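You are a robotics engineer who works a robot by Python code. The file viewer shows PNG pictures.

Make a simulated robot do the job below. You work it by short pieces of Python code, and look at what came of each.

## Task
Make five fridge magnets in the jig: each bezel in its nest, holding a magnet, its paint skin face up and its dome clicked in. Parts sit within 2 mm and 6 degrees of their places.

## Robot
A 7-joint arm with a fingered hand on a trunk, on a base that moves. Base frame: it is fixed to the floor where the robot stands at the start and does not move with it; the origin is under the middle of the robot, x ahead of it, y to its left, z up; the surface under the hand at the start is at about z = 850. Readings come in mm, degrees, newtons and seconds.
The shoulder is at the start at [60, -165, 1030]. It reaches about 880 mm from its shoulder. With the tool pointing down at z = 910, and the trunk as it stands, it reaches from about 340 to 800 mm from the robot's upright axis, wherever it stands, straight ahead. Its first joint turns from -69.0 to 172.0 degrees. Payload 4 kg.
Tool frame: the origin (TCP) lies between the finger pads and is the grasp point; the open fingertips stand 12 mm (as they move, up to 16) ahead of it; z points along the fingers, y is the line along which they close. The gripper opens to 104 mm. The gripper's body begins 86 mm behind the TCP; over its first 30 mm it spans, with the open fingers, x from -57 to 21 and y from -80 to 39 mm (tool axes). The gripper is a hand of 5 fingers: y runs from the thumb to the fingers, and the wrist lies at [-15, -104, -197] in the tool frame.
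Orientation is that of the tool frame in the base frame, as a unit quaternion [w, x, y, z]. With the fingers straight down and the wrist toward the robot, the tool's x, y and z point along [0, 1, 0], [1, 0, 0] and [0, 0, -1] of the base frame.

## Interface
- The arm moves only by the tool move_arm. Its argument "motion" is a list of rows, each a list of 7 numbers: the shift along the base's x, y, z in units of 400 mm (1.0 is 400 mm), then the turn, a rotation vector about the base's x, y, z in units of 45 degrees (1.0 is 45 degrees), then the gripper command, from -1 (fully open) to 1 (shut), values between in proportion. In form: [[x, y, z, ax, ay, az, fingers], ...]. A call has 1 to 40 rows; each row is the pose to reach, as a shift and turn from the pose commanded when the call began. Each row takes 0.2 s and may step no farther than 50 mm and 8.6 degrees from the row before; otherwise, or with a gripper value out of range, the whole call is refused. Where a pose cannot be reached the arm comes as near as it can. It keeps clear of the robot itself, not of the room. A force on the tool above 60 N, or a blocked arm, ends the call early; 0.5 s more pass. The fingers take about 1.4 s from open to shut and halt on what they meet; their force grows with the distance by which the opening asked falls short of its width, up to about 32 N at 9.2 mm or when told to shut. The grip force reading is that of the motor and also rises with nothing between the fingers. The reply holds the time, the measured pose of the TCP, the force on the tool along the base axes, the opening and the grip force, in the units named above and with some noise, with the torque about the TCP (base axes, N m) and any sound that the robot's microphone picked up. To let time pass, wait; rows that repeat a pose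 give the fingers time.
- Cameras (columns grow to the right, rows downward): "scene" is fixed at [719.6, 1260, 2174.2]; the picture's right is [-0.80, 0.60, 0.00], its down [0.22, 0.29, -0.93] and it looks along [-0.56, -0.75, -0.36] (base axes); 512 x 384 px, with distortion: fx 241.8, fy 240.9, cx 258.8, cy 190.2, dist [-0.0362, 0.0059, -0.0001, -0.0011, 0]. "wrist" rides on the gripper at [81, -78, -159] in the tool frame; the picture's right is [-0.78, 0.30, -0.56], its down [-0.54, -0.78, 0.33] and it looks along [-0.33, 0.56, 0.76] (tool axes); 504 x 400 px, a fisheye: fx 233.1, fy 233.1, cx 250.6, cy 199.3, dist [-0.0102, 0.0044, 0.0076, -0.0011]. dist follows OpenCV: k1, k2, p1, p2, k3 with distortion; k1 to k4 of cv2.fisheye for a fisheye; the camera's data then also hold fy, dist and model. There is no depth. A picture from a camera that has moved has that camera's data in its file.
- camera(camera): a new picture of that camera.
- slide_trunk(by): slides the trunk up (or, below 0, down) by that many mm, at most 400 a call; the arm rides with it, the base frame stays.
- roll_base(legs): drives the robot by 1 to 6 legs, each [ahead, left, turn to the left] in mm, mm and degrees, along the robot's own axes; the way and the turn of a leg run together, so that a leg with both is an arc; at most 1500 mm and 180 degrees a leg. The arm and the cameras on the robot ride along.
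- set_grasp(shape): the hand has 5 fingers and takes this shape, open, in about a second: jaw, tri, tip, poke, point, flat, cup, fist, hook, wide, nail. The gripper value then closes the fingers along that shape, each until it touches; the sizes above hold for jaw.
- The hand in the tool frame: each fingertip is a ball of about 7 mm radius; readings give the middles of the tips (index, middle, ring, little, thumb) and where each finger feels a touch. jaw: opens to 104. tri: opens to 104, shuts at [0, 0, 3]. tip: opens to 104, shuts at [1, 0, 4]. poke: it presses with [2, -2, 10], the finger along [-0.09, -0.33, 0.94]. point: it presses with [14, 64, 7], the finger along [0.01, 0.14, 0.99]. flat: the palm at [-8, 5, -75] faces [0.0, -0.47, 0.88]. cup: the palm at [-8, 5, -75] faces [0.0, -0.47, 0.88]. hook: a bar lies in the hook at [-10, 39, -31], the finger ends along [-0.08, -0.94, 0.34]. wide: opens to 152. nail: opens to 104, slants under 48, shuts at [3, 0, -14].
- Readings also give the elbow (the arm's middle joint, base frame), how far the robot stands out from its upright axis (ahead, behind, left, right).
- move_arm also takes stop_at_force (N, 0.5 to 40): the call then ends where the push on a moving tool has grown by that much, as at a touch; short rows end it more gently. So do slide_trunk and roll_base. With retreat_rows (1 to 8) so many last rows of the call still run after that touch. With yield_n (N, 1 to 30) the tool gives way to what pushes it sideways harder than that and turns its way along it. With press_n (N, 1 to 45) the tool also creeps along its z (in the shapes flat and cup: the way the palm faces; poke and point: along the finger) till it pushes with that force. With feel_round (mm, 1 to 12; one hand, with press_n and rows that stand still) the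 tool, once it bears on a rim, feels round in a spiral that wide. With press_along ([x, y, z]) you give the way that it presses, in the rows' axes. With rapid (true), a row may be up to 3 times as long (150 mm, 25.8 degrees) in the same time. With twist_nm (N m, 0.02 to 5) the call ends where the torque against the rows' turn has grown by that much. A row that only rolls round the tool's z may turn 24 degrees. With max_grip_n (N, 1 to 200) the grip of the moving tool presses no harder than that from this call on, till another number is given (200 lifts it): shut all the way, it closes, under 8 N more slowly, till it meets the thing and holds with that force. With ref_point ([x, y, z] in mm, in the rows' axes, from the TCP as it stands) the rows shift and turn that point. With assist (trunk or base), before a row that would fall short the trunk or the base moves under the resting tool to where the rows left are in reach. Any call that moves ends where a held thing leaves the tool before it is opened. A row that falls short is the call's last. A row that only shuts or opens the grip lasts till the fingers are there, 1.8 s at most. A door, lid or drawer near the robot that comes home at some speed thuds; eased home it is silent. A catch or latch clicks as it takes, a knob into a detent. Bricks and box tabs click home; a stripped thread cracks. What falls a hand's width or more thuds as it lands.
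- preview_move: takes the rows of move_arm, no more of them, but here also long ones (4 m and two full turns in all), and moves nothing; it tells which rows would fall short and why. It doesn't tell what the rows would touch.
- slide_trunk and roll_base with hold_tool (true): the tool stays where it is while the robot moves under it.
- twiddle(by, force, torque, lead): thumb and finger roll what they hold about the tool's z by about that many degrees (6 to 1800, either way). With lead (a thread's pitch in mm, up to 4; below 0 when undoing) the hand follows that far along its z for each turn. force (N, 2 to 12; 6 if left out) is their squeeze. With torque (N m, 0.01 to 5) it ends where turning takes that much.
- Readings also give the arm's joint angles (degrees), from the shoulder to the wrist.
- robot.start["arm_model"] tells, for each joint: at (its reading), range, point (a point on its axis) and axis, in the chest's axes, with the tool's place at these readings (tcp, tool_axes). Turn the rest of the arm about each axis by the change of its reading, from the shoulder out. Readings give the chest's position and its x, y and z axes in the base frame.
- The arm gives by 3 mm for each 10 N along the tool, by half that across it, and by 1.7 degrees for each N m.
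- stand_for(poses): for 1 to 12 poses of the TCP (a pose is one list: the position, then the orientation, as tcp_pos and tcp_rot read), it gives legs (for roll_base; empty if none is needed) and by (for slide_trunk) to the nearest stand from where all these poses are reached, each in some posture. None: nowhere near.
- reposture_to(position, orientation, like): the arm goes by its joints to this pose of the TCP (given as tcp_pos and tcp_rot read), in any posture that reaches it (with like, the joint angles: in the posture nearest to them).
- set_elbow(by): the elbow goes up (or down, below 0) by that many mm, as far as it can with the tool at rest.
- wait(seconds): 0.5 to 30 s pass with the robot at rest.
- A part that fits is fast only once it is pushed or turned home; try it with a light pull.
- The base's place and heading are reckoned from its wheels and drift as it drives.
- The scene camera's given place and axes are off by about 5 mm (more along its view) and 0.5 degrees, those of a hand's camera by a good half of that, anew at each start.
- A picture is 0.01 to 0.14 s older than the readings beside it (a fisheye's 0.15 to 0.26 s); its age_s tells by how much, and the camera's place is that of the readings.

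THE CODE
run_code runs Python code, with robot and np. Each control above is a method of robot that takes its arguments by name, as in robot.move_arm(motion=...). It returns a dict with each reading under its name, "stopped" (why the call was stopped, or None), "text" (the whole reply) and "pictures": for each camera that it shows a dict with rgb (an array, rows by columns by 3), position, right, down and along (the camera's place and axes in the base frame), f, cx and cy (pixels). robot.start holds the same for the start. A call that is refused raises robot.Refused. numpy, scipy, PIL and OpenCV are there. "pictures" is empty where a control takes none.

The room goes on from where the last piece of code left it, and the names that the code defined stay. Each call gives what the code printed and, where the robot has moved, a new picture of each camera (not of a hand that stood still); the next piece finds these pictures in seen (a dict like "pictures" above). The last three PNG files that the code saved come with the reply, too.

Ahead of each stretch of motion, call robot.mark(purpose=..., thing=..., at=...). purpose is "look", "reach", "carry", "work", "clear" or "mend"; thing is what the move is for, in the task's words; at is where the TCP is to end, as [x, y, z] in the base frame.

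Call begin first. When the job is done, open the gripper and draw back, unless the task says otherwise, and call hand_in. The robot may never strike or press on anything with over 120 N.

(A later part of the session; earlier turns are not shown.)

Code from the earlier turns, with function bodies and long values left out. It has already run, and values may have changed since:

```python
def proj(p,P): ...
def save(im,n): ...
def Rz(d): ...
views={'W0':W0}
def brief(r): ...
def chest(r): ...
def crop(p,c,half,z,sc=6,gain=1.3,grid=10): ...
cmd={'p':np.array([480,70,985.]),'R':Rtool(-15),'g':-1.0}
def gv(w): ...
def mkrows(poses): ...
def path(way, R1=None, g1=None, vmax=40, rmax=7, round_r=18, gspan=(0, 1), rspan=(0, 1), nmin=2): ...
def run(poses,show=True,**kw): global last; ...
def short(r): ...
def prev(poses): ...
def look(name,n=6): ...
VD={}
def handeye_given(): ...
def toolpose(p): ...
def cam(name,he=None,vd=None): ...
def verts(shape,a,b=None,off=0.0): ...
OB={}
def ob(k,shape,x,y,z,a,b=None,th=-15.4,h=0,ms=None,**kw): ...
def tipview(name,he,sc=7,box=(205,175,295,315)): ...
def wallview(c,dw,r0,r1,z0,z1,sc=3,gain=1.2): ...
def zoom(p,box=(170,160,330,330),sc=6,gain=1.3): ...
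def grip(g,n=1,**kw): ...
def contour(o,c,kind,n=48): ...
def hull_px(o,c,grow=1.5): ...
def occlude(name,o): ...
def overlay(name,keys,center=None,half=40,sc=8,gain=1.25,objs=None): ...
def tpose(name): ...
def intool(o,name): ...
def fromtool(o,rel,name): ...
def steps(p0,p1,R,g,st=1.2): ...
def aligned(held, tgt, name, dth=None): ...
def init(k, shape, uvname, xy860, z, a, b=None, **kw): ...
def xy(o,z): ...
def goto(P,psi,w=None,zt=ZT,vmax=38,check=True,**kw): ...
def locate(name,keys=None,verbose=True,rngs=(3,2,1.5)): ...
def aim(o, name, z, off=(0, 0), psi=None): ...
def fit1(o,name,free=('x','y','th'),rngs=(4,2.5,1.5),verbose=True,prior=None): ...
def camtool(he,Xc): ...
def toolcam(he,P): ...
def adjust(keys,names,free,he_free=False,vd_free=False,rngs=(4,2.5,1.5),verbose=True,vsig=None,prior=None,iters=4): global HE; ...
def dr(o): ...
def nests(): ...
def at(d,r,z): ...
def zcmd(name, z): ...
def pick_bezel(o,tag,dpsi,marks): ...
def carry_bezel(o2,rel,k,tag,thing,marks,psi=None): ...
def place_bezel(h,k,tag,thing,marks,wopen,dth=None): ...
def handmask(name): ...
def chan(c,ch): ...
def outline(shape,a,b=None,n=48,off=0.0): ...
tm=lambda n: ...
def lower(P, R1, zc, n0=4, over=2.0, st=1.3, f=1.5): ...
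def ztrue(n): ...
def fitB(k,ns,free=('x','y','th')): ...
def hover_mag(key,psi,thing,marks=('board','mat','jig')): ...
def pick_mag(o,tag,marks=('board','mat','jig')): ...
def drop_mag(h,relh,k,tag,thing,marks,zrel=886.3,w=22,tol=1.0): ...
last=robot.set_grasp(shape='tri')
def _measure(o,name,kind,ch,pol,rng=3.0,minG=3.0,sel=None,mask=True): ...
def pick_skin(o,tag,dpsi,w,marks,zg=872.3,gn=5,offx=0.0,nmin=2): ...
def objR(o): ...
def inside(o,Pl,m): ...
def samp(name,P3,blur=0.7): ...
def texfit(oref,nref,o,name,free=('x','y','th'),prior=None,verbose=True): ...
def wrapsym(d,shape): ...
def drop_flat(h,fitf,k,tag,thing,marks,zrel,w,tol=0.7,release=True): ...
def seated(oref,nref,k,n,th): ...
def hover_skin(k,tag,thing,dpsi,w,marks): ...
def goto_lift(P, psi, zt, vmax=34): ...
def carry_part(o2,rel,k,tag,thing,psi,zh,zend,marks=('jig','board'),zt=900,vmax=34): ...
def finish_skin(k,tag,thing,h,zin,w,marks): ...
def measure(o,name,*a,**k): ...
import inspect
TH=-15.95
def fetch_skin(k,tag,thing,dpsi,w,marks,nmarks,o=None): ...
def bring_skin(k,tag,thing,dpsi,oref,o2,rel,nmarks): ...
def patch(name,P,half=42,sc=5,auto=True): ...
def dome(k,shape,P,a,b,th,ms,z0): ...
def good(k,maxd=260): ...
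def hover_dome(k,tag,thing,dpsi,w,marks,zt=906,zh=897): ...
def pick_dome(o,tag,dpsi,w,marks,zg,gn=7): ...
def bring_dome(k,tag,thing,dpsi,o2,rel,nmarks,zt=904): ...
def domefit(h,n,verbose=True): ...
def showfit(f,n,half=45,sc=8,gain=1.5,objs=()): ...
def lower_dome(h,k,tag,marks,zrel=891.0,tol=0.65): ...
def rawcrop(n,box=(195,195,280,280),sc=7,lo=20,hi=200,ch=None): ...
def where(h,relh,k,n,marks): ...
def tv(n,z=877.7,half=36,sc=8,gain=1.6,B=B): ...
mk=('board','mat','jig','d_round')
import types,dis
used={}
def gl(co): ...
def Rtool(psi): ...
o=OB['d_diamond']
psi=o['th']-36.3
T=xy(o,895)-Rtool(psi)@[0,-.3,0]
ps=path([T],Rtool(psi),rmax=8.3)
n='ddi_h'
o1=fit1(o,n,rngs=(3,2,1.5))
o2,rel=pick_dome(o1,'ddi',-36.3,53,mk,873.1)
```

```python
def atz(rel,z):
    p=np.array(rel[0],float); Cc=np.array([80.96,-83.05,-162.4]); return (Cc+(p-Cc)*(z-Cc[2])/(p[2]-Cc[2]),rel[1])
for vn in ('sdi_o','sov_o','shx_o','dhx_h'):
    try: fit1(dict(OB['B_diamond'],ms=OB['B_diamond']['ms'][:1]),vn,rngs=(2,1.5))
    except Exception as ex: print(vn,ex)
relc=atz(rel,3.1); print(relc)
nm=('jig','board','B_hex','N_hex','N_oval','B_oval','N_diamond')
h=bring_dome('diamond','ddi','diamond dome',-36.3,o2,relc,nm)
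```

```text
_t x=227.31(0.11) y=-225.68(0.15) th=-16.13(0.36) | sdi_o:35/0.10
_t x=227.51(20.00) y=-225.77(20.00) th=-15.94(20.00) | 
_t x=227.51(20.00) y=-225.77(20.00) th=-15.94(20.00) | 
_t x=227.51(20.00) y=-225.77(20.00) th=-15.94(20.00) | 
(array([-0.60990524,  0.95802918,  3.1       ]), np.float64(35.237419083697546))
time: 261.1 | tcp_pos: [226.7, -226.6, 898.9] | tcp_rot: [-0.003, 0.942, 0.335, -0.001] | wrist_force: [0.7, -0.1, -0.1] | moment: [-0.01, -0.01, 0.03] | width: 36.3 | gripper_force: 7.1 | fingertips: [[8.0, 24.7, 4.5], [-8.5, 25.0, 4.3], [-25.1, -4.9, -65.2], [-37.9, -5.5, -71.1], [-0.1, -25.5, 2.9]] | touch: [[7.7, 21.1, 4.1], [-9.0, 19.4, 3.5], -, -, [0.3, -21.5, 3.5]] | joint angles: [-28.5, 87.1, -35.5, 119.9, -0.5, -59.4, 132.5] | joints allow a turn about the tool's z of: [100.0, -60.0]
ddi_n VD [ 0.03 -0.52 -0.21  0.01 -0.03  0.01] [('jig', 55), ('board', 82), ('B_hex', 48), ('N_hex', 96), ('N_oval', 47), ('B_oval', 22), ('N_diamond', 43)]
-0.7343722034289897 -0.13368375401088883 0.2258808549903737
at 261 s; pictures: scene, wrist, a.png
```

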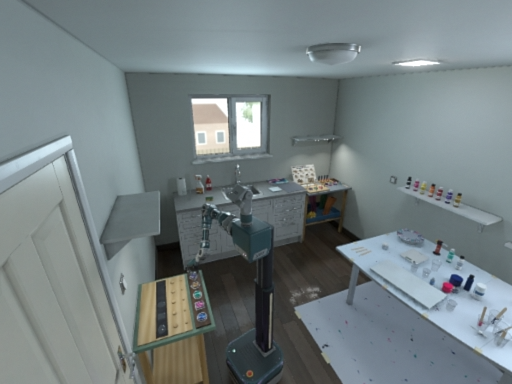

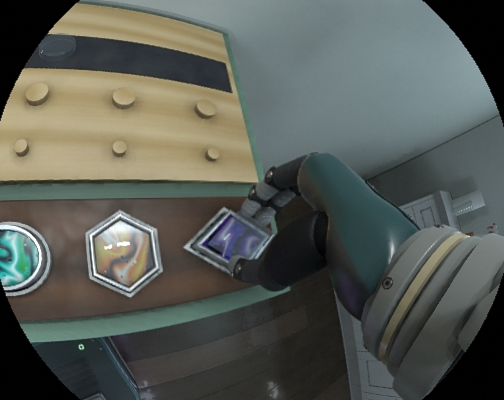

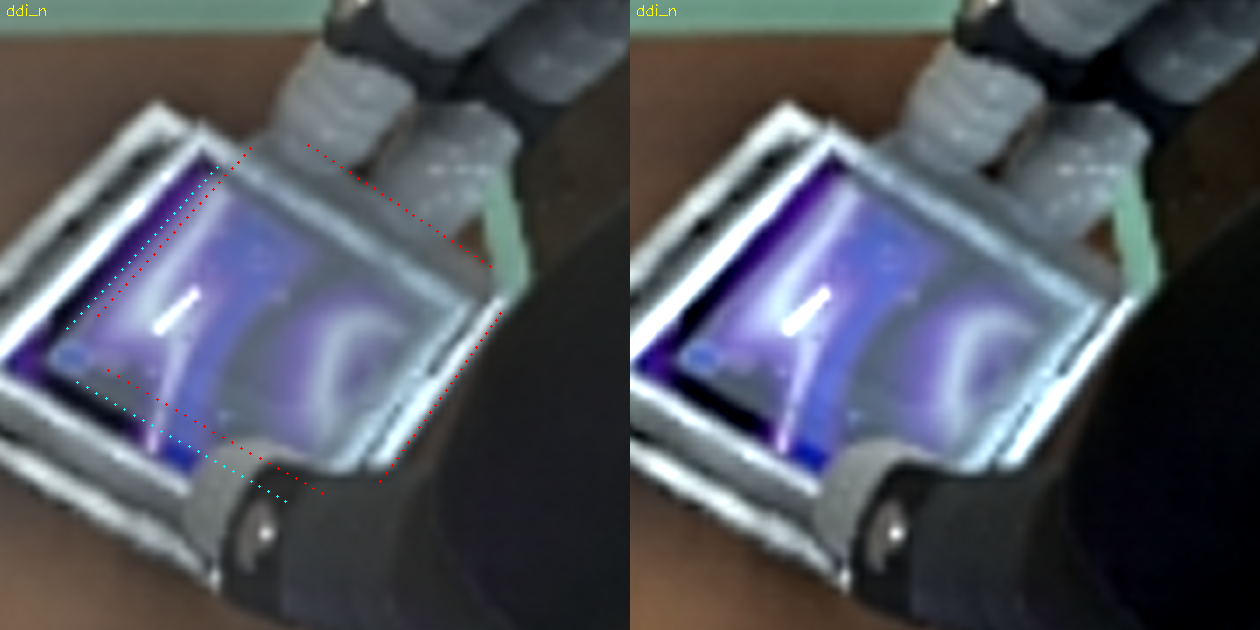

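```python
OB['B_diamond'].update(x=227.4,y=-225.7,th=-16.0)
def lower_dome(h,relh,k,tag,marks,zrel=890.4,tol=0.6):
    n=tag+'_n'; B=OB['B_'+k]; h=fromtool(h,relh,n); P,R1=aligned(h,B,n,wrapsym(B['th']-h['th'],k)); print('corr',(P-cmd['p']).round(2))
    zc=cmd['p'][2]-ztrue(n)+zrel; z0=cmd['p'][2]
    run(path([[P[0],P[1],z0-.4*(z0-zc)],[P[0],P[1],zc]],R1,vmax=3.5,round_r=3,rspan=(0,.7)),stop_at_force=2); cmd['p'][:2]=P[:2]
    for it in range(4):
        n=tag+'_p%d'%it; h0,e=where(h,relh,k,n,marks); et=wrapsym(h0['th']-B['th'],k)
        save(np.hstack([overlay(n,[],objs=[h0,B],half=45,sc=7,gain=1.5),patch(n,[h0['x'],h0['y'],h0['z']],45,7)]),'a.png')
        touched=bool(last['stopped']) or last['wrist_force'][2]>1.8
        dz=max(0,ztrue(n)-zrel-0.5) if not touched else -0.6
        if np.hypot(*e)<tol and dz<1.2 and abs(et)<1.1: return h0,n,True
        if it==3: return h0,n,False
        P=cmd['p']-[e[0],e[1],dz]; R1=Rz(-et if abs(et)>.7 else 0)@cmd['R']; run([(P,R1,1.0)]*2,stop_at_force=2); cmd['p'][:2]=P[:2]
h0,n,ok=lower_dome(h,relc,'diamond','ddi',nm); print(ok)
```

```text
corr [0.63 0.2  0.  ]
time: 262.5 | tcp_pos: [227.4, -224.8, 890.4] | tcp_rot: [-0.003, 0.942, 0.335, -0.001] | wrist_force: [0.0, 0.0, -0.1] | moment: [0.02, -0.02, -0.02] | width: 36.3 | gripper_force: 6.7 | fingertips: [[8.0, 24.7, 4.5], [-8.5, 25.0, 4.3], [-25.1, -4.9, -65.2], [-37.9, -5.5, -71.1], [-0.1, -25.5, 2.9]] | touch: [[7.1, 19.4, 4.2], [-9.4, 19.3, 3.8], -, -, [0.3, -20.4, 4.0]] | joint angles: [-28.0, 84.9, -35.4, 118.7, -1.0, -59.4, 130.9] | joints allow a turn about the tool's z of: [110.0, -60.0]
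ddi_p0 VD [-0.38  0.27 -0.52  0.01 -0.02 -0.06] [('jig', 56), ('board', 76), ('B_hex', 48), ('N_hex', 96), ('N_oval', 45), ('B_oval', 20), ('N_diamond', 40)]
err [-0.42  0.63] 0.33 tcp z 890.1
time: 263.2 | tcp_pos: [228.4, -226.0, 890.6] | tcp_rot: [-0.003, 0.942, 0.335, -0.001] | wrist_force: [-0.2, -0.4, 0.7] | moment: [0.0, 0.01, 0.02] | width: 35.1 | gripper_force: 7.3 | fingertips: [[9.3, 25.0, 4.0], [-8.5, 25.0, 4.3], [-25.6, -3.6, -65.0], [-37.9, -5.5, -71.1], [-0.6, -26.0, 2.3]] | touch: [[9.6, 19.6, 3.8], [-9.4, 20.9, 4.1], -, -, [-0.4, -21.8, 3.8]] | joint angles: [-28.0, 84.9, -35.4, 118.4, -0.9, -59.1, 130.8] | joints allow a turn about the tool's z of: [110.0, -60.0]
ddi_p1 VD [ 0.04  0.83 -0.3   0.03  0.02  0.05] [('jig', 59), ('board', 76), ('B_hex', 48), ('N_hex', 96), ('N_oval', 44), ('B_oval', 20), ('N_diamond', 41)]
err [ 0.26 -0.37] 0.31 tcp z 890.1
True
at 263 s; pictures: scene, wrist, a.png
```

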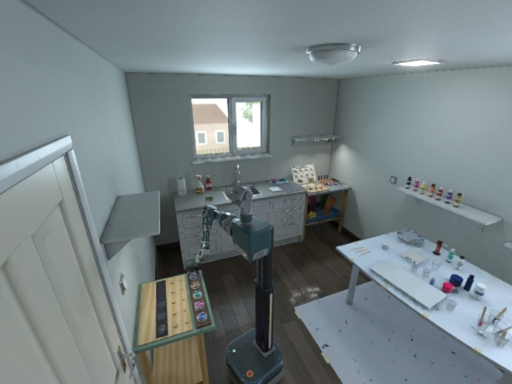

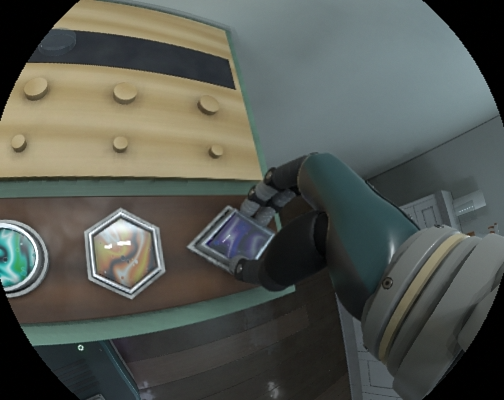

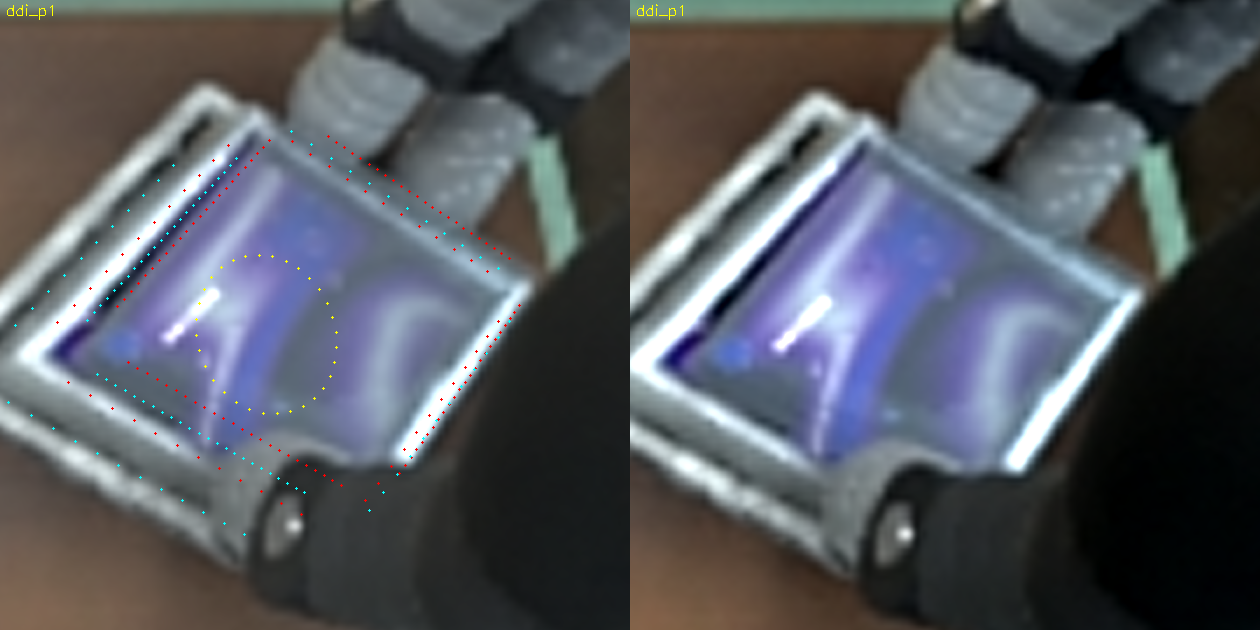

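```python
def release_dome(h0,k,tag,thing,w,marks):
    B=OB['B_'+k]; robot.mark(purpose='clear',thing=thing,at=cmd['p'].tolist())
    grip(gv(w)); n=tag+'_o'; look(n); locate(n,list(marks))
    dd=dict(h0,x=B['x'],y=B['y'],z=884,th=B['th'] if k!='round' else TH)
    save(np.hstack([overlay(n,[],objs=[dd],half=45,sc=7,gain=1.5),patch(n,[dd['x'],dd['y'],dd['z']],45,7)]),'a.png')
    return dd
dd=release_dome(h0,'diamond','ddi','diamond dome',47,nm)
```

```text
time: 265.2 | tcp_pos: [228.3, -226.0, 890.7] | tcp_rot: [-0.003, 0.942, 0.335, -0.001] | wrist_force: [0.6, -0.6, -0.4] | mean force: [0.23, -0.03, -0.16] | moment: [0.0, 0.01, 0.02] | width: 46.7 | gripper_force: 0.1 | fingertips: [[9.0, 30.5, 3.9], [-9.5, 30.0, 4.4], [-24.8, -7.5, -55.8], [-35.9, -8.2, -61.9], [0.0, -31.6, 3.3]] | joint angles: [-28.0, 84.9, -35.4, 118.4, -0.9, -59.1, 130.8] | joints allow a turn about the tool's z of: [110.0, -60.0]
ddi_o VD [ 0.2   0.76 -0.3   0.05  0.02  0.05] [('jig', 56), ('board', 76), ('B_hex', 48), ('N_hex', 96), ('N_oval', 44), ('B_oval', 20), ('N_diamond', 38)]
at 265 s; pictures: scene, wrist, a.png
```

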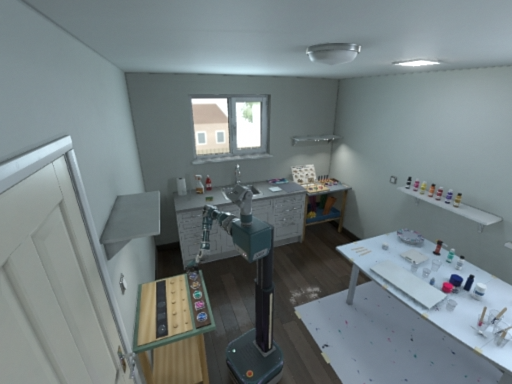

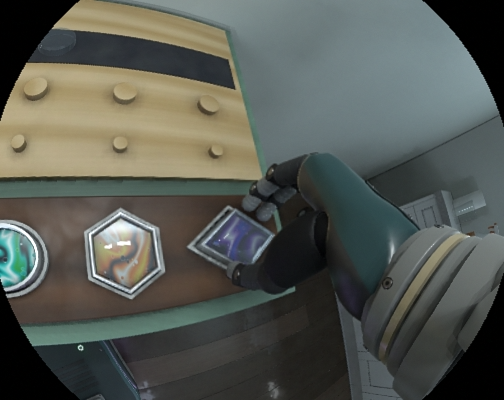

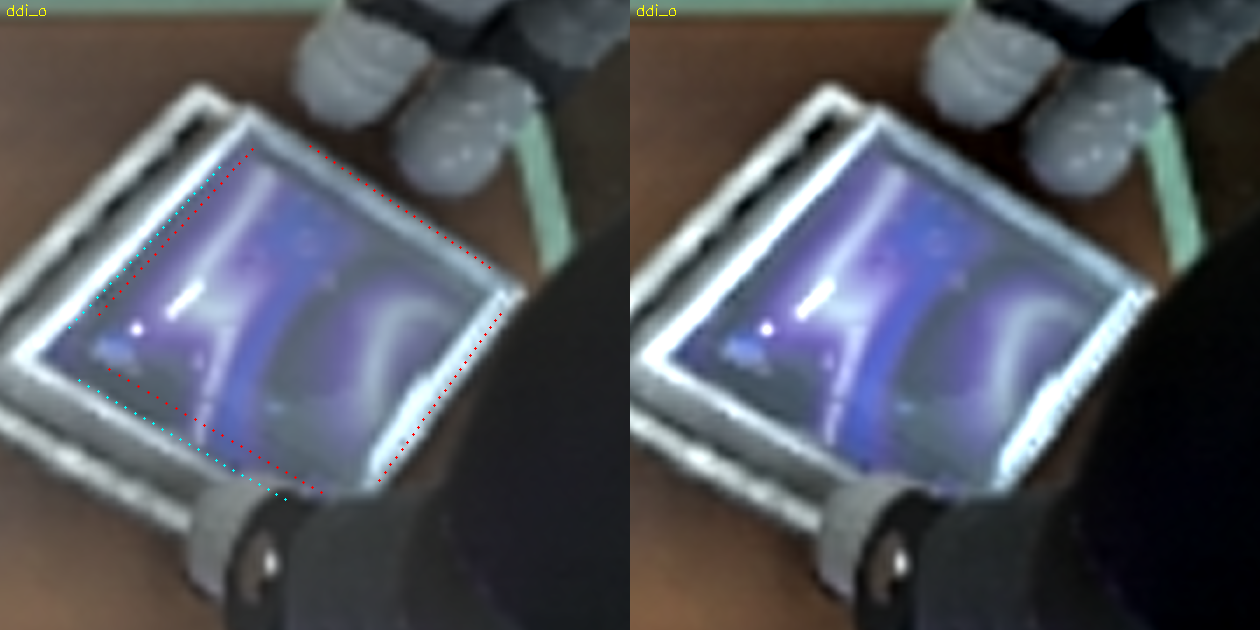

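```python
def press_dome(k,tag,thing,marks,F=12,wp=6):
    B=OB['B_'+k]; n=tag+'_o'; pa=cmd['p'].copy(); Ra=cmd['R']; ga=cmd['g']; zo=cmd['p'][2]-ztrue(n)
    Pc,_=aim(B,n,0,(0,1.5)); print('shift',(Pc-pa)[:2].round(2))
    robot.mark(purpose='work',thing=thing,at=[Pc[0],Pc[1],898])
    w0=(1-ga)*52
    zs_=[893,899,905,907.5,907.5,906]; ws=[w0,w0,w0*.7,w0*.42,wp+3,wp]; fs=[0,0,.4,.8,1,1]
    run([(np.r_[pa[:2]+(Pc-pa)[:2]*f_,z+zo],Ra,gv(w)) for z,w,f_ in zip(zs_,ws,fs)],max_grip_n=25)
    r=run(steps(cmd['p'],np.array([Pc[0],Pc[1],888+zo]),Ra,gv(wp),1.8),stop_at_force=F); cmd['p'][:2]=Pc[:2]
    n=tag+'_t'; look(n); locate(n,list(marks)); print(ztrue(n))
    save(np.hstack([tv(tag+'_o',half=44,sc=7,B=B),tv(n,half=44,sc=7,B=B)]),'a.png')
    return r
print(gv(47),(1-gv(47))*52)
r=press_dome('diamond','ddi','diamond dome',nm)
```

```text
0.09615384615384615 47.0
shift [-1.12  0.53]
time: 267.7 | tcp_pos: [227.6, -224.6, 906.7] | tcp_rot: [-0.003, 0.942, 0.335, -0.001] | wrist_force: [0.7, 0.9, 0.0] | moment: [0.0, -0.05, 0.02] | width: 7.2 | gripper_force: 0.1 | fingertips: [[9.3, 9.4, 3.6], [-8.8, 8.7, 2.7], [-24.8, -7.5, -55.8], [-35.9, -8.2, -61.9], [0.2, -9.4, 1.9]] | joint angles: [-28.6, 88.6, -35.4, 121.1, 0.2, -59.7, 133.2] | joints allow a turn about the tool's z of: [100.0, -60.0]
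time: 269.8 | tcp_pos: [227.7, -225.4, 901.3] | tcp_rot: [0.001, 0.943, 0.334, 0.001] | wrist_force: [-0.3, -0.9, 3.4] | moment: [-0.06, 0.0, 0.01] | width: 4.8 | gripper_force: 0.0 | fingertips: [[9.0, 10.6, 3.8], [-9.0, 9.7, 4.4], [-25.0, -7.2, -55.2], [-35.9, -8.2, -61.9], [-0.4, -11.2, 3.2]] | touch: [-, [-10.2, 7.0, 12.1], -, -, -] | joint angles: [-28.4, 86.9, -35.4, 120.1, -0.7, -60.0, 132.4] | joints allow a turn about the tool's z of: [100.0, -60.0] | heard: snap | stopped in row 8: the force on the tool changed by as much as was asked; the commanded pose now lies on the row's line, as far along as the tool got
ddi_t VD [-0.13  0.67 -1.06  0.03 -0.01  0.01] [('jig', 54), ('board', 82), ('B_hex', 48), ('N_hex', 96), ('N_oval', 47), ('B_oval', 22), ('N_diamond', 48)]
900.3011383891937
at 270 s; pictures: scene, wrist, a.png
```

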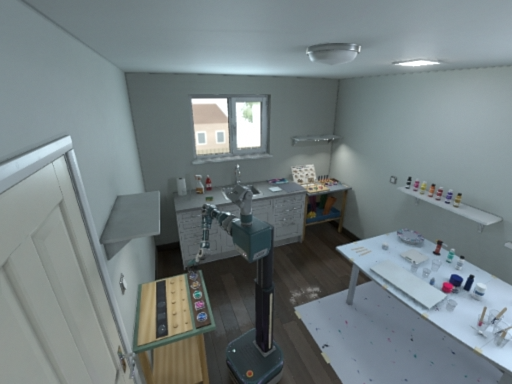

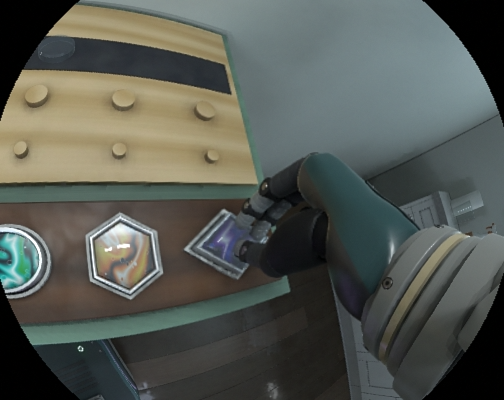

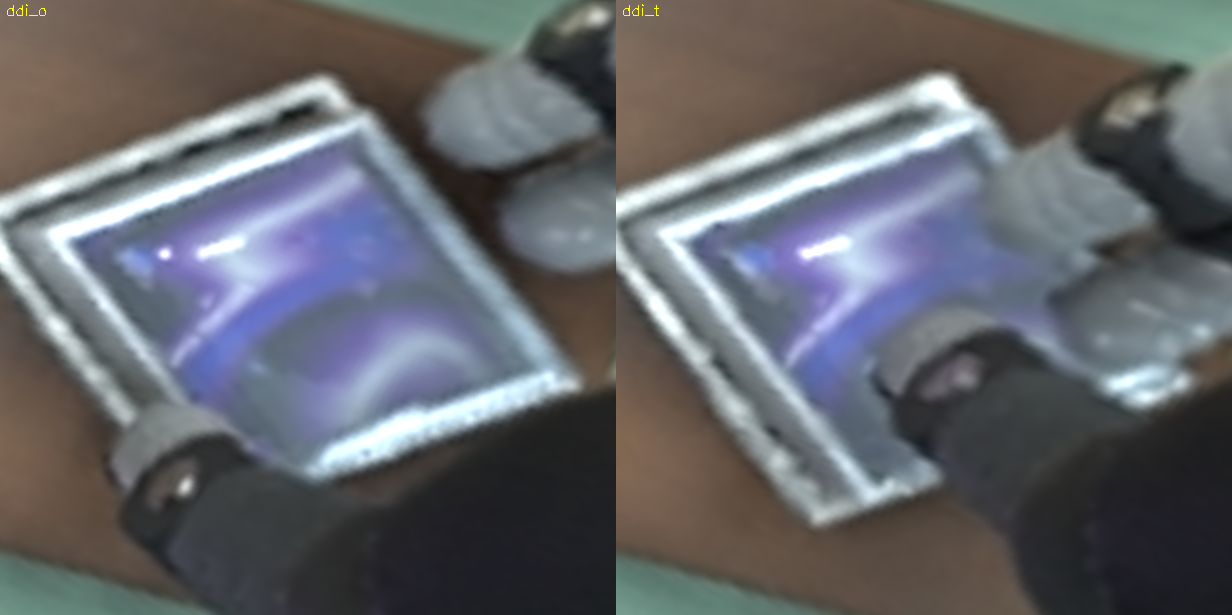

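```python
Bd=OB['B_diamond']
def ovz(n,dd,z,half=42,sc=7,gain=1.35): return overlay(n,[],objs=[dict(dd,z=z)] if z else [dict(dd,x=dd['x']+500)],center=proj(cam(n),[dd['x'],dd['y'],879]),half=half,sc=sc,gain=gain)
save(np.vstack([np.hstack([ovz('ddi_o',dd,None),ovz('ddi_t',dd,None)]),np.hstack([ovz('ddi_o',dd,883.5),ovz('ddi_t',dd,881)])]),'a.png')
```

```text
at 270 s; pictures: a.png
```

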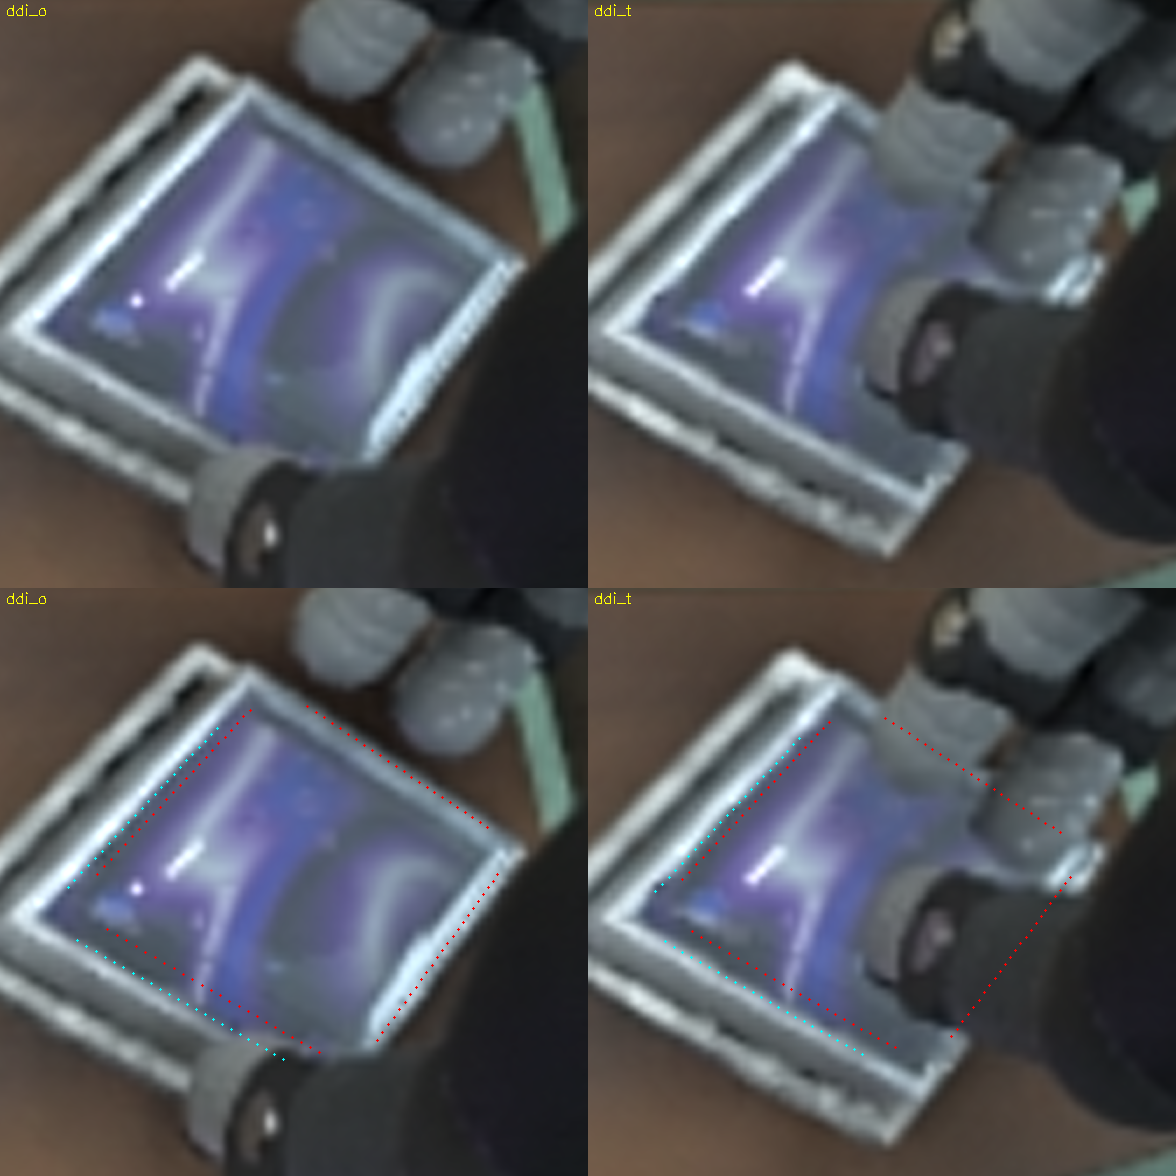

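```python
mk=('board','mat','jig','d_square','d_oval')
o=hover_dome('round','dro','round dome',-20,60,mk,zt=912,zh=897)
```

```text
time: 273.4 | tcp_pos: [516.9, -100.0, 896.1] | tcp_rot: [-0.002, 0.89, 0.456, -0.002] | wrist_force: [-0.6, -0.3, 0.1] | moment: [-0.01, 0.0, -0.01] | width: 60.7 | gripper_force: 0.0 | fingertips: [[9.0, 37.0, 3.6], [-8.1, 36.8, 3.7], [-25.0, -7.2, -55.2], [-35.9, -8.2, -61.9], [0.4, -38.3, 2.5]] | joint angles: [23.2, 42.1, -40.9, 88.0, 11.4, -68.4, 72.7] | joints allow a turn about the tool's z of: [120.0, -60.0]
dro_h VD [ 0.05 -0.74 -0.45  0.04 -0.12 -0.13] [('board', 62), ('mat', 75), ('d_square', 96), ('d_oval', 66)]
_t x=516.18(0.08) y=-98.39(0.07) | dro_h:78/0.19
(array([-0.69250623, -0.5728347 , 25.22209467]), np.float64(19.723919248361778))
at 273 s; pictures: scene, wrist, h.png
```

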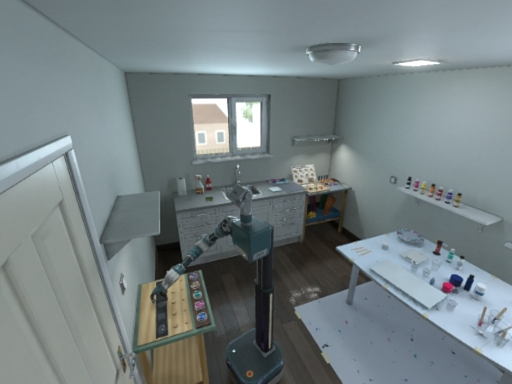

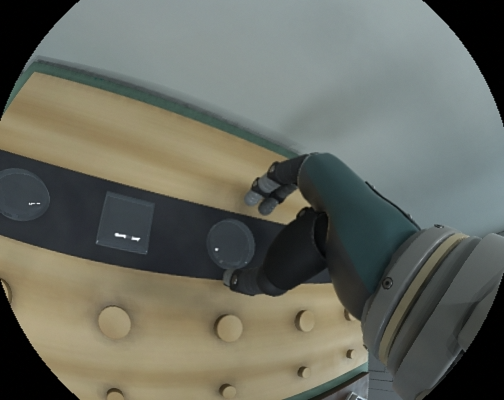

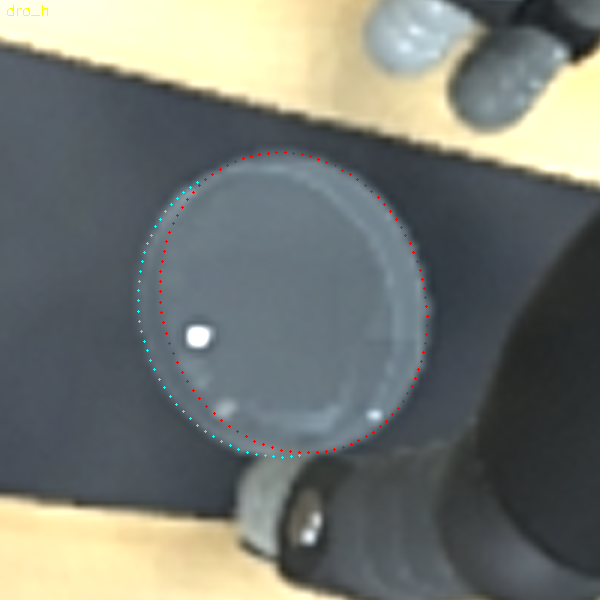

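```python
print(cmd['p'],ztrue('dro_h'))
cmd['p'][2]-=1.0; views['dro_h']['cmd']['p'][2]-=1.0   # the commanded pose was left 1 mm below the measured one by the press
o2,rel=pick_dome(o,'dro',None,60,mk,872.9)
```

```text
[516.0838645  -98.99626003 897.        ] 895.1012381185233
corr [ -0.7   -0.35 -22.65]
time: 274.8 | tcp_pos: [515.0, -101.2, 872.0] | tcp_rot: [-0.002, 0.89, 0.456, -0.002] | wrist_force: [-0.7, 0.6, 0.0] | moment: [-0.02, 0.02, 0.01] | width: 60.7 | gripper_force: 0.1 | fingertips: [[9.0, 37.0, 3.6], [-8.1, 36.8, 3.7], [-25.0, -7.2, -55.2], [-35.9, -8.2, -61.9], [0.4, -38.3, 2.5]] | joint angles: [22.3, 40.8, -41.3, 84.6, 9.8, -65.3, 73.3] | joints allow a turn about the tool's z of: [110.0, -50.0]
dro_g VD [-0.55  0.47  3.82  0.02 -0.09 -0.08] [('board', 56), ('mat', 62), ('d_square', 96), ('d_oval', 54)]
_t x=516.14(0.07) y=-98.45(0.07) | dro_g:85/0.20
(array([ 1.72352168, -0.05918698,  4.97524236]), np.float64(19.77111768034658)) 872.9287383101488 False
time: 276.4 | tcp_pos: [515.0, -101.3, 872.2] | tcp_rot: [-0.002, 0.89, 0.456, -0.002] | wrist_force: [-0.4, -0.2, 0.5] | mean force: [0.0, 0.15, 0.08] | moment: [-0.02, 0.02, -0.02] | width: 40.9 | gripper_force: 7.4 | fingertips: [[9.1, 26.8, 3.8], [-9.5, 26.0, 4.4], [-24.8, -7.3, -59.8], [-36.1, -7.9, -66.4], [0.1, -31.0, 3.1]] | touch: [[9.3, 21.6, 4.4], [-7.2, 20.8, 3.8], -, -, [1.2, -25.0, 4.3]] | joint angles: [22.3, 40.8, -41.3, 84.6, 9.8, -65.3, 73.3] | joints allow a turn about the tool's z of: [110.0, -50.0]
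dro_c VD [-0.33  0.45  1.41  0.01 -0.08 -0.08] [('board', 56), ('mat', 61), ('d_square', 96), ('d_oval', 52)]
_t x=516.59(0.10) y=-99.18(0.09) | dro_c:53/0.20
(array([1.49066997, 0.51623409, 2.82494972]), np.float64(19.770397522755825)) 871.9547041558294
at 276 s; pictures: scene, wrist, c.png
```

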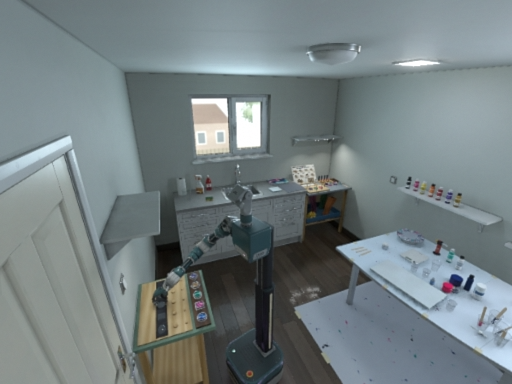

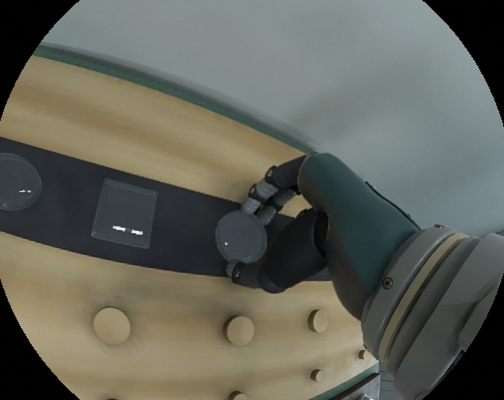

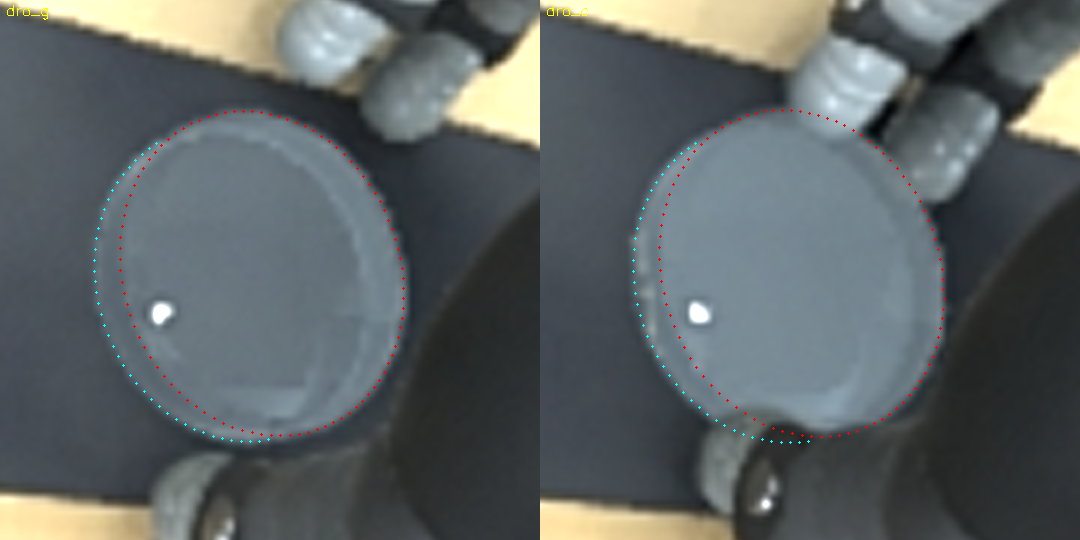

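```python
Br=OB['B_round']; print(Br['x'],Br['y'])
for vn in ('sro3','dhx_h','dhx_g','sov_o','sov_n','shx_c'): fit1(dict(Br,ms=Br['ms'][:1]),vn,rngs=(2,1.5))
for vn in ('dhx_h','dhx_g','dhx_c','sov_o','sov_n','shx_o'): fit1(dict(OB['B_square'],ms=OB['B_square']['ms'][:1]),vn,rngs=(2,1.5))
for vn in ('dhx_h','dhx_g','sov_o','dhx_n','dhx_o','dhx_t2'): fit1(dict(OB['B_oval'],ms=OB['B_oval']['ms'][:1]),vn,rngs=(2,1.5))
print([(k,round(OB['B_'+k]['x'],2),round(OB['B_'+k]['y'],2),round(OB['B_'+k]['th'],2)) for k in ('square','oval')])
relc=atz(rel,3.3); print(relc)
nm=('jig','board','mat','B_square','N_square','N_round')
h=bring_dome('round','dro','round dome',-20,o2,relc,nm)
```

```text
338.0035534552957 159.60517710048074
_t x=337.59(0.22) y=159.57(0.14) | sro3:24/0.19
_t x=337.92(0.10) y=160.02(0.11) | dhx_h:32/0.14
_t x=337.97(0.10) y=159.99(0.10) | dhx_g:27/0.13
_t x=338.19(0.12) y=159.96(0.13) | sov_o:46/0.21
_t x=338.16(0.12) y=159.92(0.13) | sov_n:46/0.21
_t x=337.84(0.30) y=160.98(0.27) | shx_c:12/0.33
_t x=310.94(0.09) y=63.00(0.10) th=-15.51(0.35) | dhx_h:48/0.21
_t x=310.93(0.08) y=62.95(0.09) th=-15.41(0.32) | dhx_g:48/0.20
_t x=310.90(0.08) y=62.84(0.09) th=-15.46(0.32) | dhx_c:48/0.19
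_t x=311.03(0.09) y=63.27(0.09) th=-15.43(0.33) | sov_o:48/0.02
_t x=311.02(0.10) y=63.24(0.09) th=-15.46(0.35) | sov_n:48/0.02
_t x=310.32(0.15) y=63.07(0.13) th=-15.39(0.55) | shx_o:24/0.12
_t x=282.64(0.12) y=-32.24(0.14) th=-15.48(0.73) | dhx_h:47/0.14
_t x=282.71(0.12) y=-32.30(0.13) th=-15.04(0.68) | dhx_g:48/0.11
_t x=282.64(0.17) y=-32.17(0.15) th=-14.51(0.93) | sov_o:31/0.29
_t x=282.83(0.09) y=-32.42(0.11) th=-15.23(0.56) | dhx_n:48/0.32
_t x=282.81(0.09) y=-32.40(0.10) th=-15.25(0.54) | dhx_o:48/0.31
_t x=282.84(0.09) y=-32.37(0.11) th=-15.29(0.56) | dhx_t2:48/0.31
[('square', np.float64(311.15), np.float64(63.26), np.float64(-15.81)), ('oval', np.float64(282.91), np.float64(-32.25), np.float64(-14.69))]
(array([1.26218191, 0.75650145, 3.3       ]), np.float64(19.770397522755825))
time: 280.1 | tcp_pos: [336.7, 157.5, 897.9] | tcp_rot: [-0.001, 0.89, 0.455, -0.001] | wrist_force: [0.4, 0.1, 0.4] | moment: [-0.01, 0.03, 0.0] | width: 40.4 | gripper_force: 7.2 | fingertips: [[9.1, 26.8, 3.8], [-9.5, 26.0, 4.4], [-24.9, -4.5, -66.2], [-36.7, -6.7, -72.0], [0.1, -31.0, 3.1]] | touch: [[8.0, 22.1, 4.3], [-7.0, 20.7, 4.2], -, -, [1.2, -24.8, 4.0]] | joint angles: [10.7, 21.6, -59.2, 112.1, -17.1, -101.8, 91.6] | joints allow a turn about the tool's z of: [50.0, -310.0]
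dro_n VD [ 1.12  0.21  1.31 -0.02 -0.05 -0.06] [('jig', 47), ('board', 105), ('mat', 168), ('N_round', 41)]
0.1396074347820786 -0.10908815421015561 -35.680894596282215
at 280 s; pictures: scene, wrist, a.png
```

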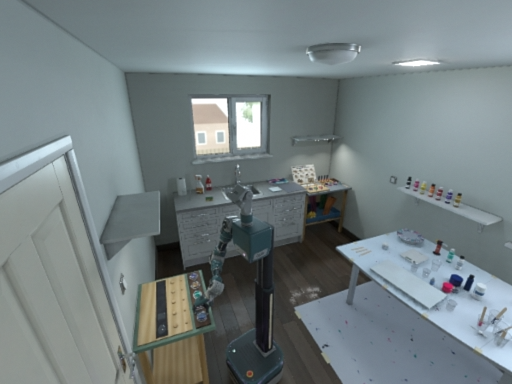

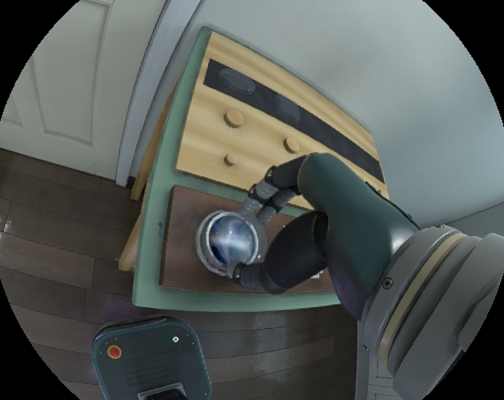

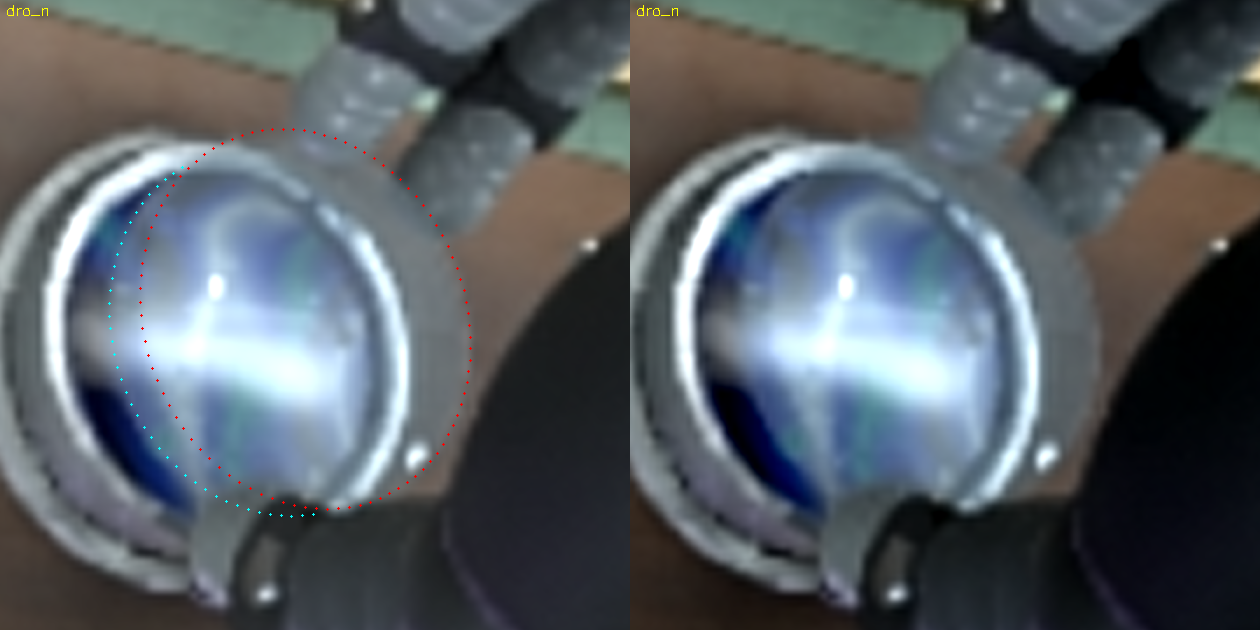

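```python
OB['B_round'].update(x=338.0,y=159.9); OB['B_square'].update(x=310.97,y=63.1,th=-15.45); OB['B_oval'].update(x=282.75,y=-32.33,th=-15.25)
nm=('jig','board','mat','N_round','B_round')
views['dro_n'].pop('occ',None); locate('dro_n',list(nm))
h0,n,ok=lower_dome(h,relc,'round','dro',nm); print(ok)
```

```text
dro_n VD [ 1.11 -0.01  1.44 -0.   -0.03 -0.03] [('jig', 47), ('board', 105), ('mat', 168), ('N_round', 41), ('B_round', 36)]
corr [-0.13  0.57  0.  ]
time: 281.5 | tcp_pos: [336.3, 158.4, 890.9] | tcp_rot: [-0.002, 0.89, 0.456, -0.002] | wrist_force: [0.1, 0.6, -1.1] | moment: [0.0, 0.03, 0.02] | width: 40.2 | gripper_force: 7.1 | fingertips: [[9.1, 26.8, 3.8], [-9.1, 25.1, 3.5], [-24.9, -4.5, -66.2], [-36.7, -6.7, -72.0], [1.4, -31.7, 3.3]] | touch: [[8.3, 21.7, 3.9], [-6.7, 20.4, 3.3], -, -, [0.7, -24.8, 4.0]] | joint angles: [11.1, 21.8, -60.2, 110.8, -16.6, -100.8, 92.9] | joints allow a turn about the tool's z of: [50.0, -310.0]
dro_p0 VD [ 0.12  0.87  0.23 -0.08  0.01 -0.02] [('jig', 41), ('board', 105), ('mat', 168), ('N_round', 35), ('B_round', 26)]
err [-0.17  1.26] 0.0 tcp z 890.7
time: 282.0 | tcp_pos: [336.4, 158.2, 890.6] | tcp_rot: [-0.002, 0.89, 0.456, -0.002] | wrist_force: [1.0, 0.5, -0.6] | moment: [-0.02, -0.02, 0.03] | width: 40.3 | gripper_force: 7.2 | fingertips: [[9.1, 26.8, 3.8], [-9.1, 25.1, 3.5], [-24.9, -4.5, -66.2], [-36.7, -6.7, -72.0], [0.1, -30.9, 2.9]] | touch: [[7.8, 22.1, 4.2], [-7.3, 21.2, 4.8], -, -, [0.8, -25.4, 4.1]] | joint angles: [11.1, 21.8, -60.2, 110.8, -16.6, -100.8, 92.9] | joints allow a turn about the tool's z of: [50.0, -310.0]
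dro_p1 VD [ 0.13  0.78  0.18 -0.07  0.02 -0.02] [('jig', 41), ('board', 105), ('mat', 168), ('N_round', 36), ('B_round', 26)]
err [-0.12  0.88] 0.0 tcp z 890.5
time: 283.2 | tcp_pos: [336.8, 156.4, 891.5] | tcp_rot: [-0.001, 0.89, 0.456, -0.001] | wrist_force: [0.4, -0.7, -0.3] | moment: [0.03, 0.0, 0.01] | width: 40.3 | gripper_force: 6.8 | fingertips: [[9.1, 26.8, 3.8], [-9.1, 25.1, 3.5], [-24.9, -4.5, -66.2], [-36.7, -6.7, -72.0], [0.1, -30.9, 2.9]] | touch: [[8.7, 22.4, 3.8], [-6.0, 20.2, 4.4], -, -, [1.0, -24.9, 4.3]] | joint angles: [11.1, 22.1, -60.1, 110.9, -16.6, -100.6, 92.8] | joints allow a turn about the tool's z of: [50.0, -310.0]
dro_p2 VD [-0.3   0.42  0.25 -0.07 -0.02  0.  ] [('jig', 44), ('board', 106), ('mat', 168), ('N_round', 39), ('B_round', 28)]
err [ 0.49 -1.4 ] 0.0 tcp z 890.7
time: 283.8 | tcp_pos: [336.3, 157.7, 890.1] | tcp_rot: [-0.001, 0.89, 0.455, -0.001] | wrist_force: [1.0, -1.0, 1.1] | moment: [-0.03, -0.03, -0.01] | width: 40.3 | gripper_force: 7.1 | fingertips: [[9.1, 26.8, 3.8], [-7.9, 25.7, 3.7], [-24.9, -4.5, -66.2], [-36.7, -6.7, -72.0], [0.1, -30.9, 2.9]] | touch: [[7.6, 22.0, 3.3], [-8.0, 20.5, 5.3], -, -, [1.3, -24.9, 5.3]] | joint angles: [11.0, 21.9, -60.2, 110.8, -16.8, -100.7, 92.9] | joints allow a turn about the tool's z of: [50.0, -120.0]
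dro_p3 VD [ 1.02  0.37 -1.33 -0.03  0.1  -0.01] [('jig', 45), ('board', 106), ('mat', 168), ('N_round', 38), ('B_round', 26)]
err [ 0.12 -0.65] 0.0 tcp z 889.6
False
at 284 s; pictures: scene, wrist, a.png
```

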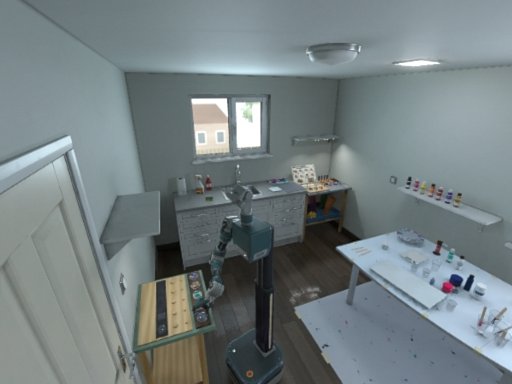

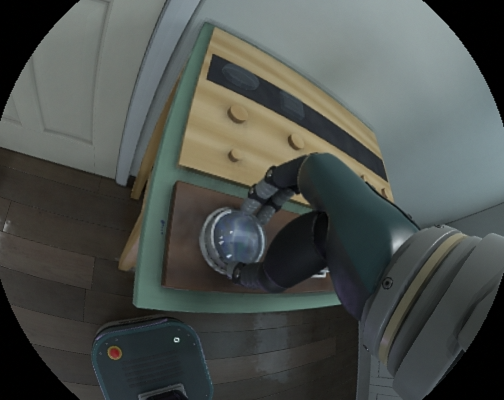

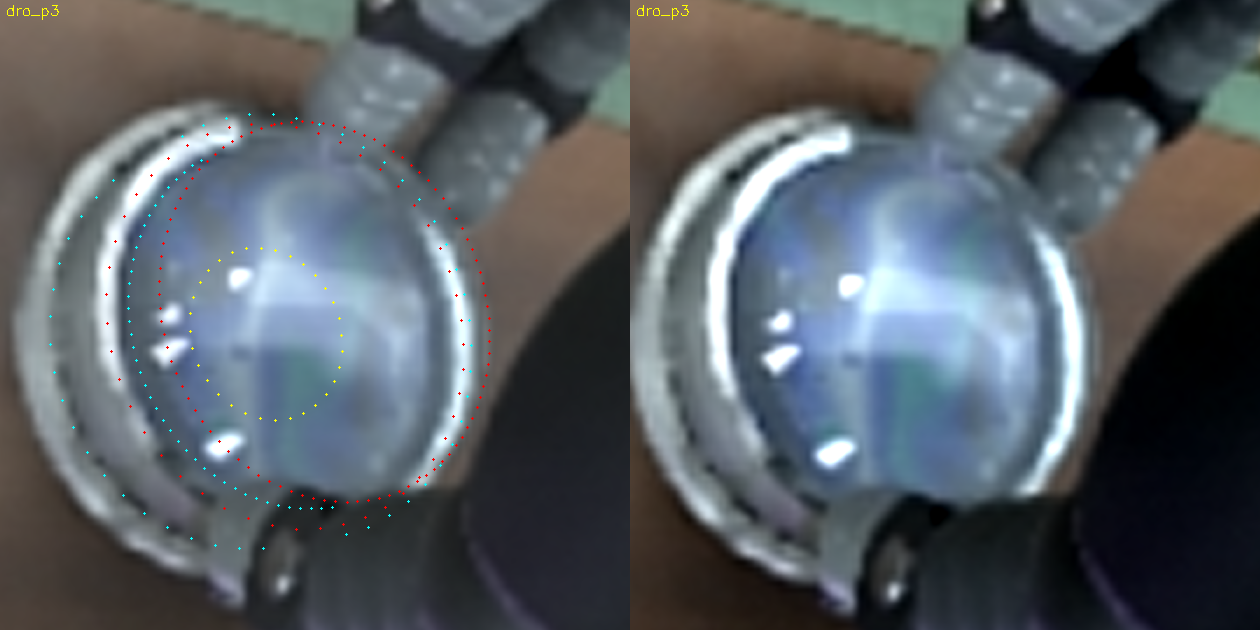

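```python
dd=release_dome(h0,'round','dro','round dome',54,nm)
```

```text
time: 285.4 | tcp_pos: [336.3, 157.5, 889.5] | tcp_rot: [-0.002, 0.89, 0.456, -0.002] | wrist_force: [-0.5, 0.2, -1.0] | mean force: [0.14, -0.33, 0.45] | moment: [0.01, -0.03, -0.04] | width: 54.9 | gripper_force: 0.1 | fingertips: [[9.3, 33.9, 4.7], [-7.8, 33.9, 3.3], [-24.6, -7.6, -57.2], [-36.3, -8.3, -64.0], [-0.3, -34.9, 3.0]] | joint angles: [11.0, 21.8, -60.2, 110.8, -16.8, -100.6, 92.9] | joints allow a turn about the tool's z of: [50.0, -120.0]
dro_o VD [ 0.66  1.08 -1.3  -0.07  0.07 -0.02] [('jig', 43), ('board', 105), ('mat', 168), ('N_round', 39), ('B_round', 34)]
at 285 s; pictures: scene, wrist, a.png
```

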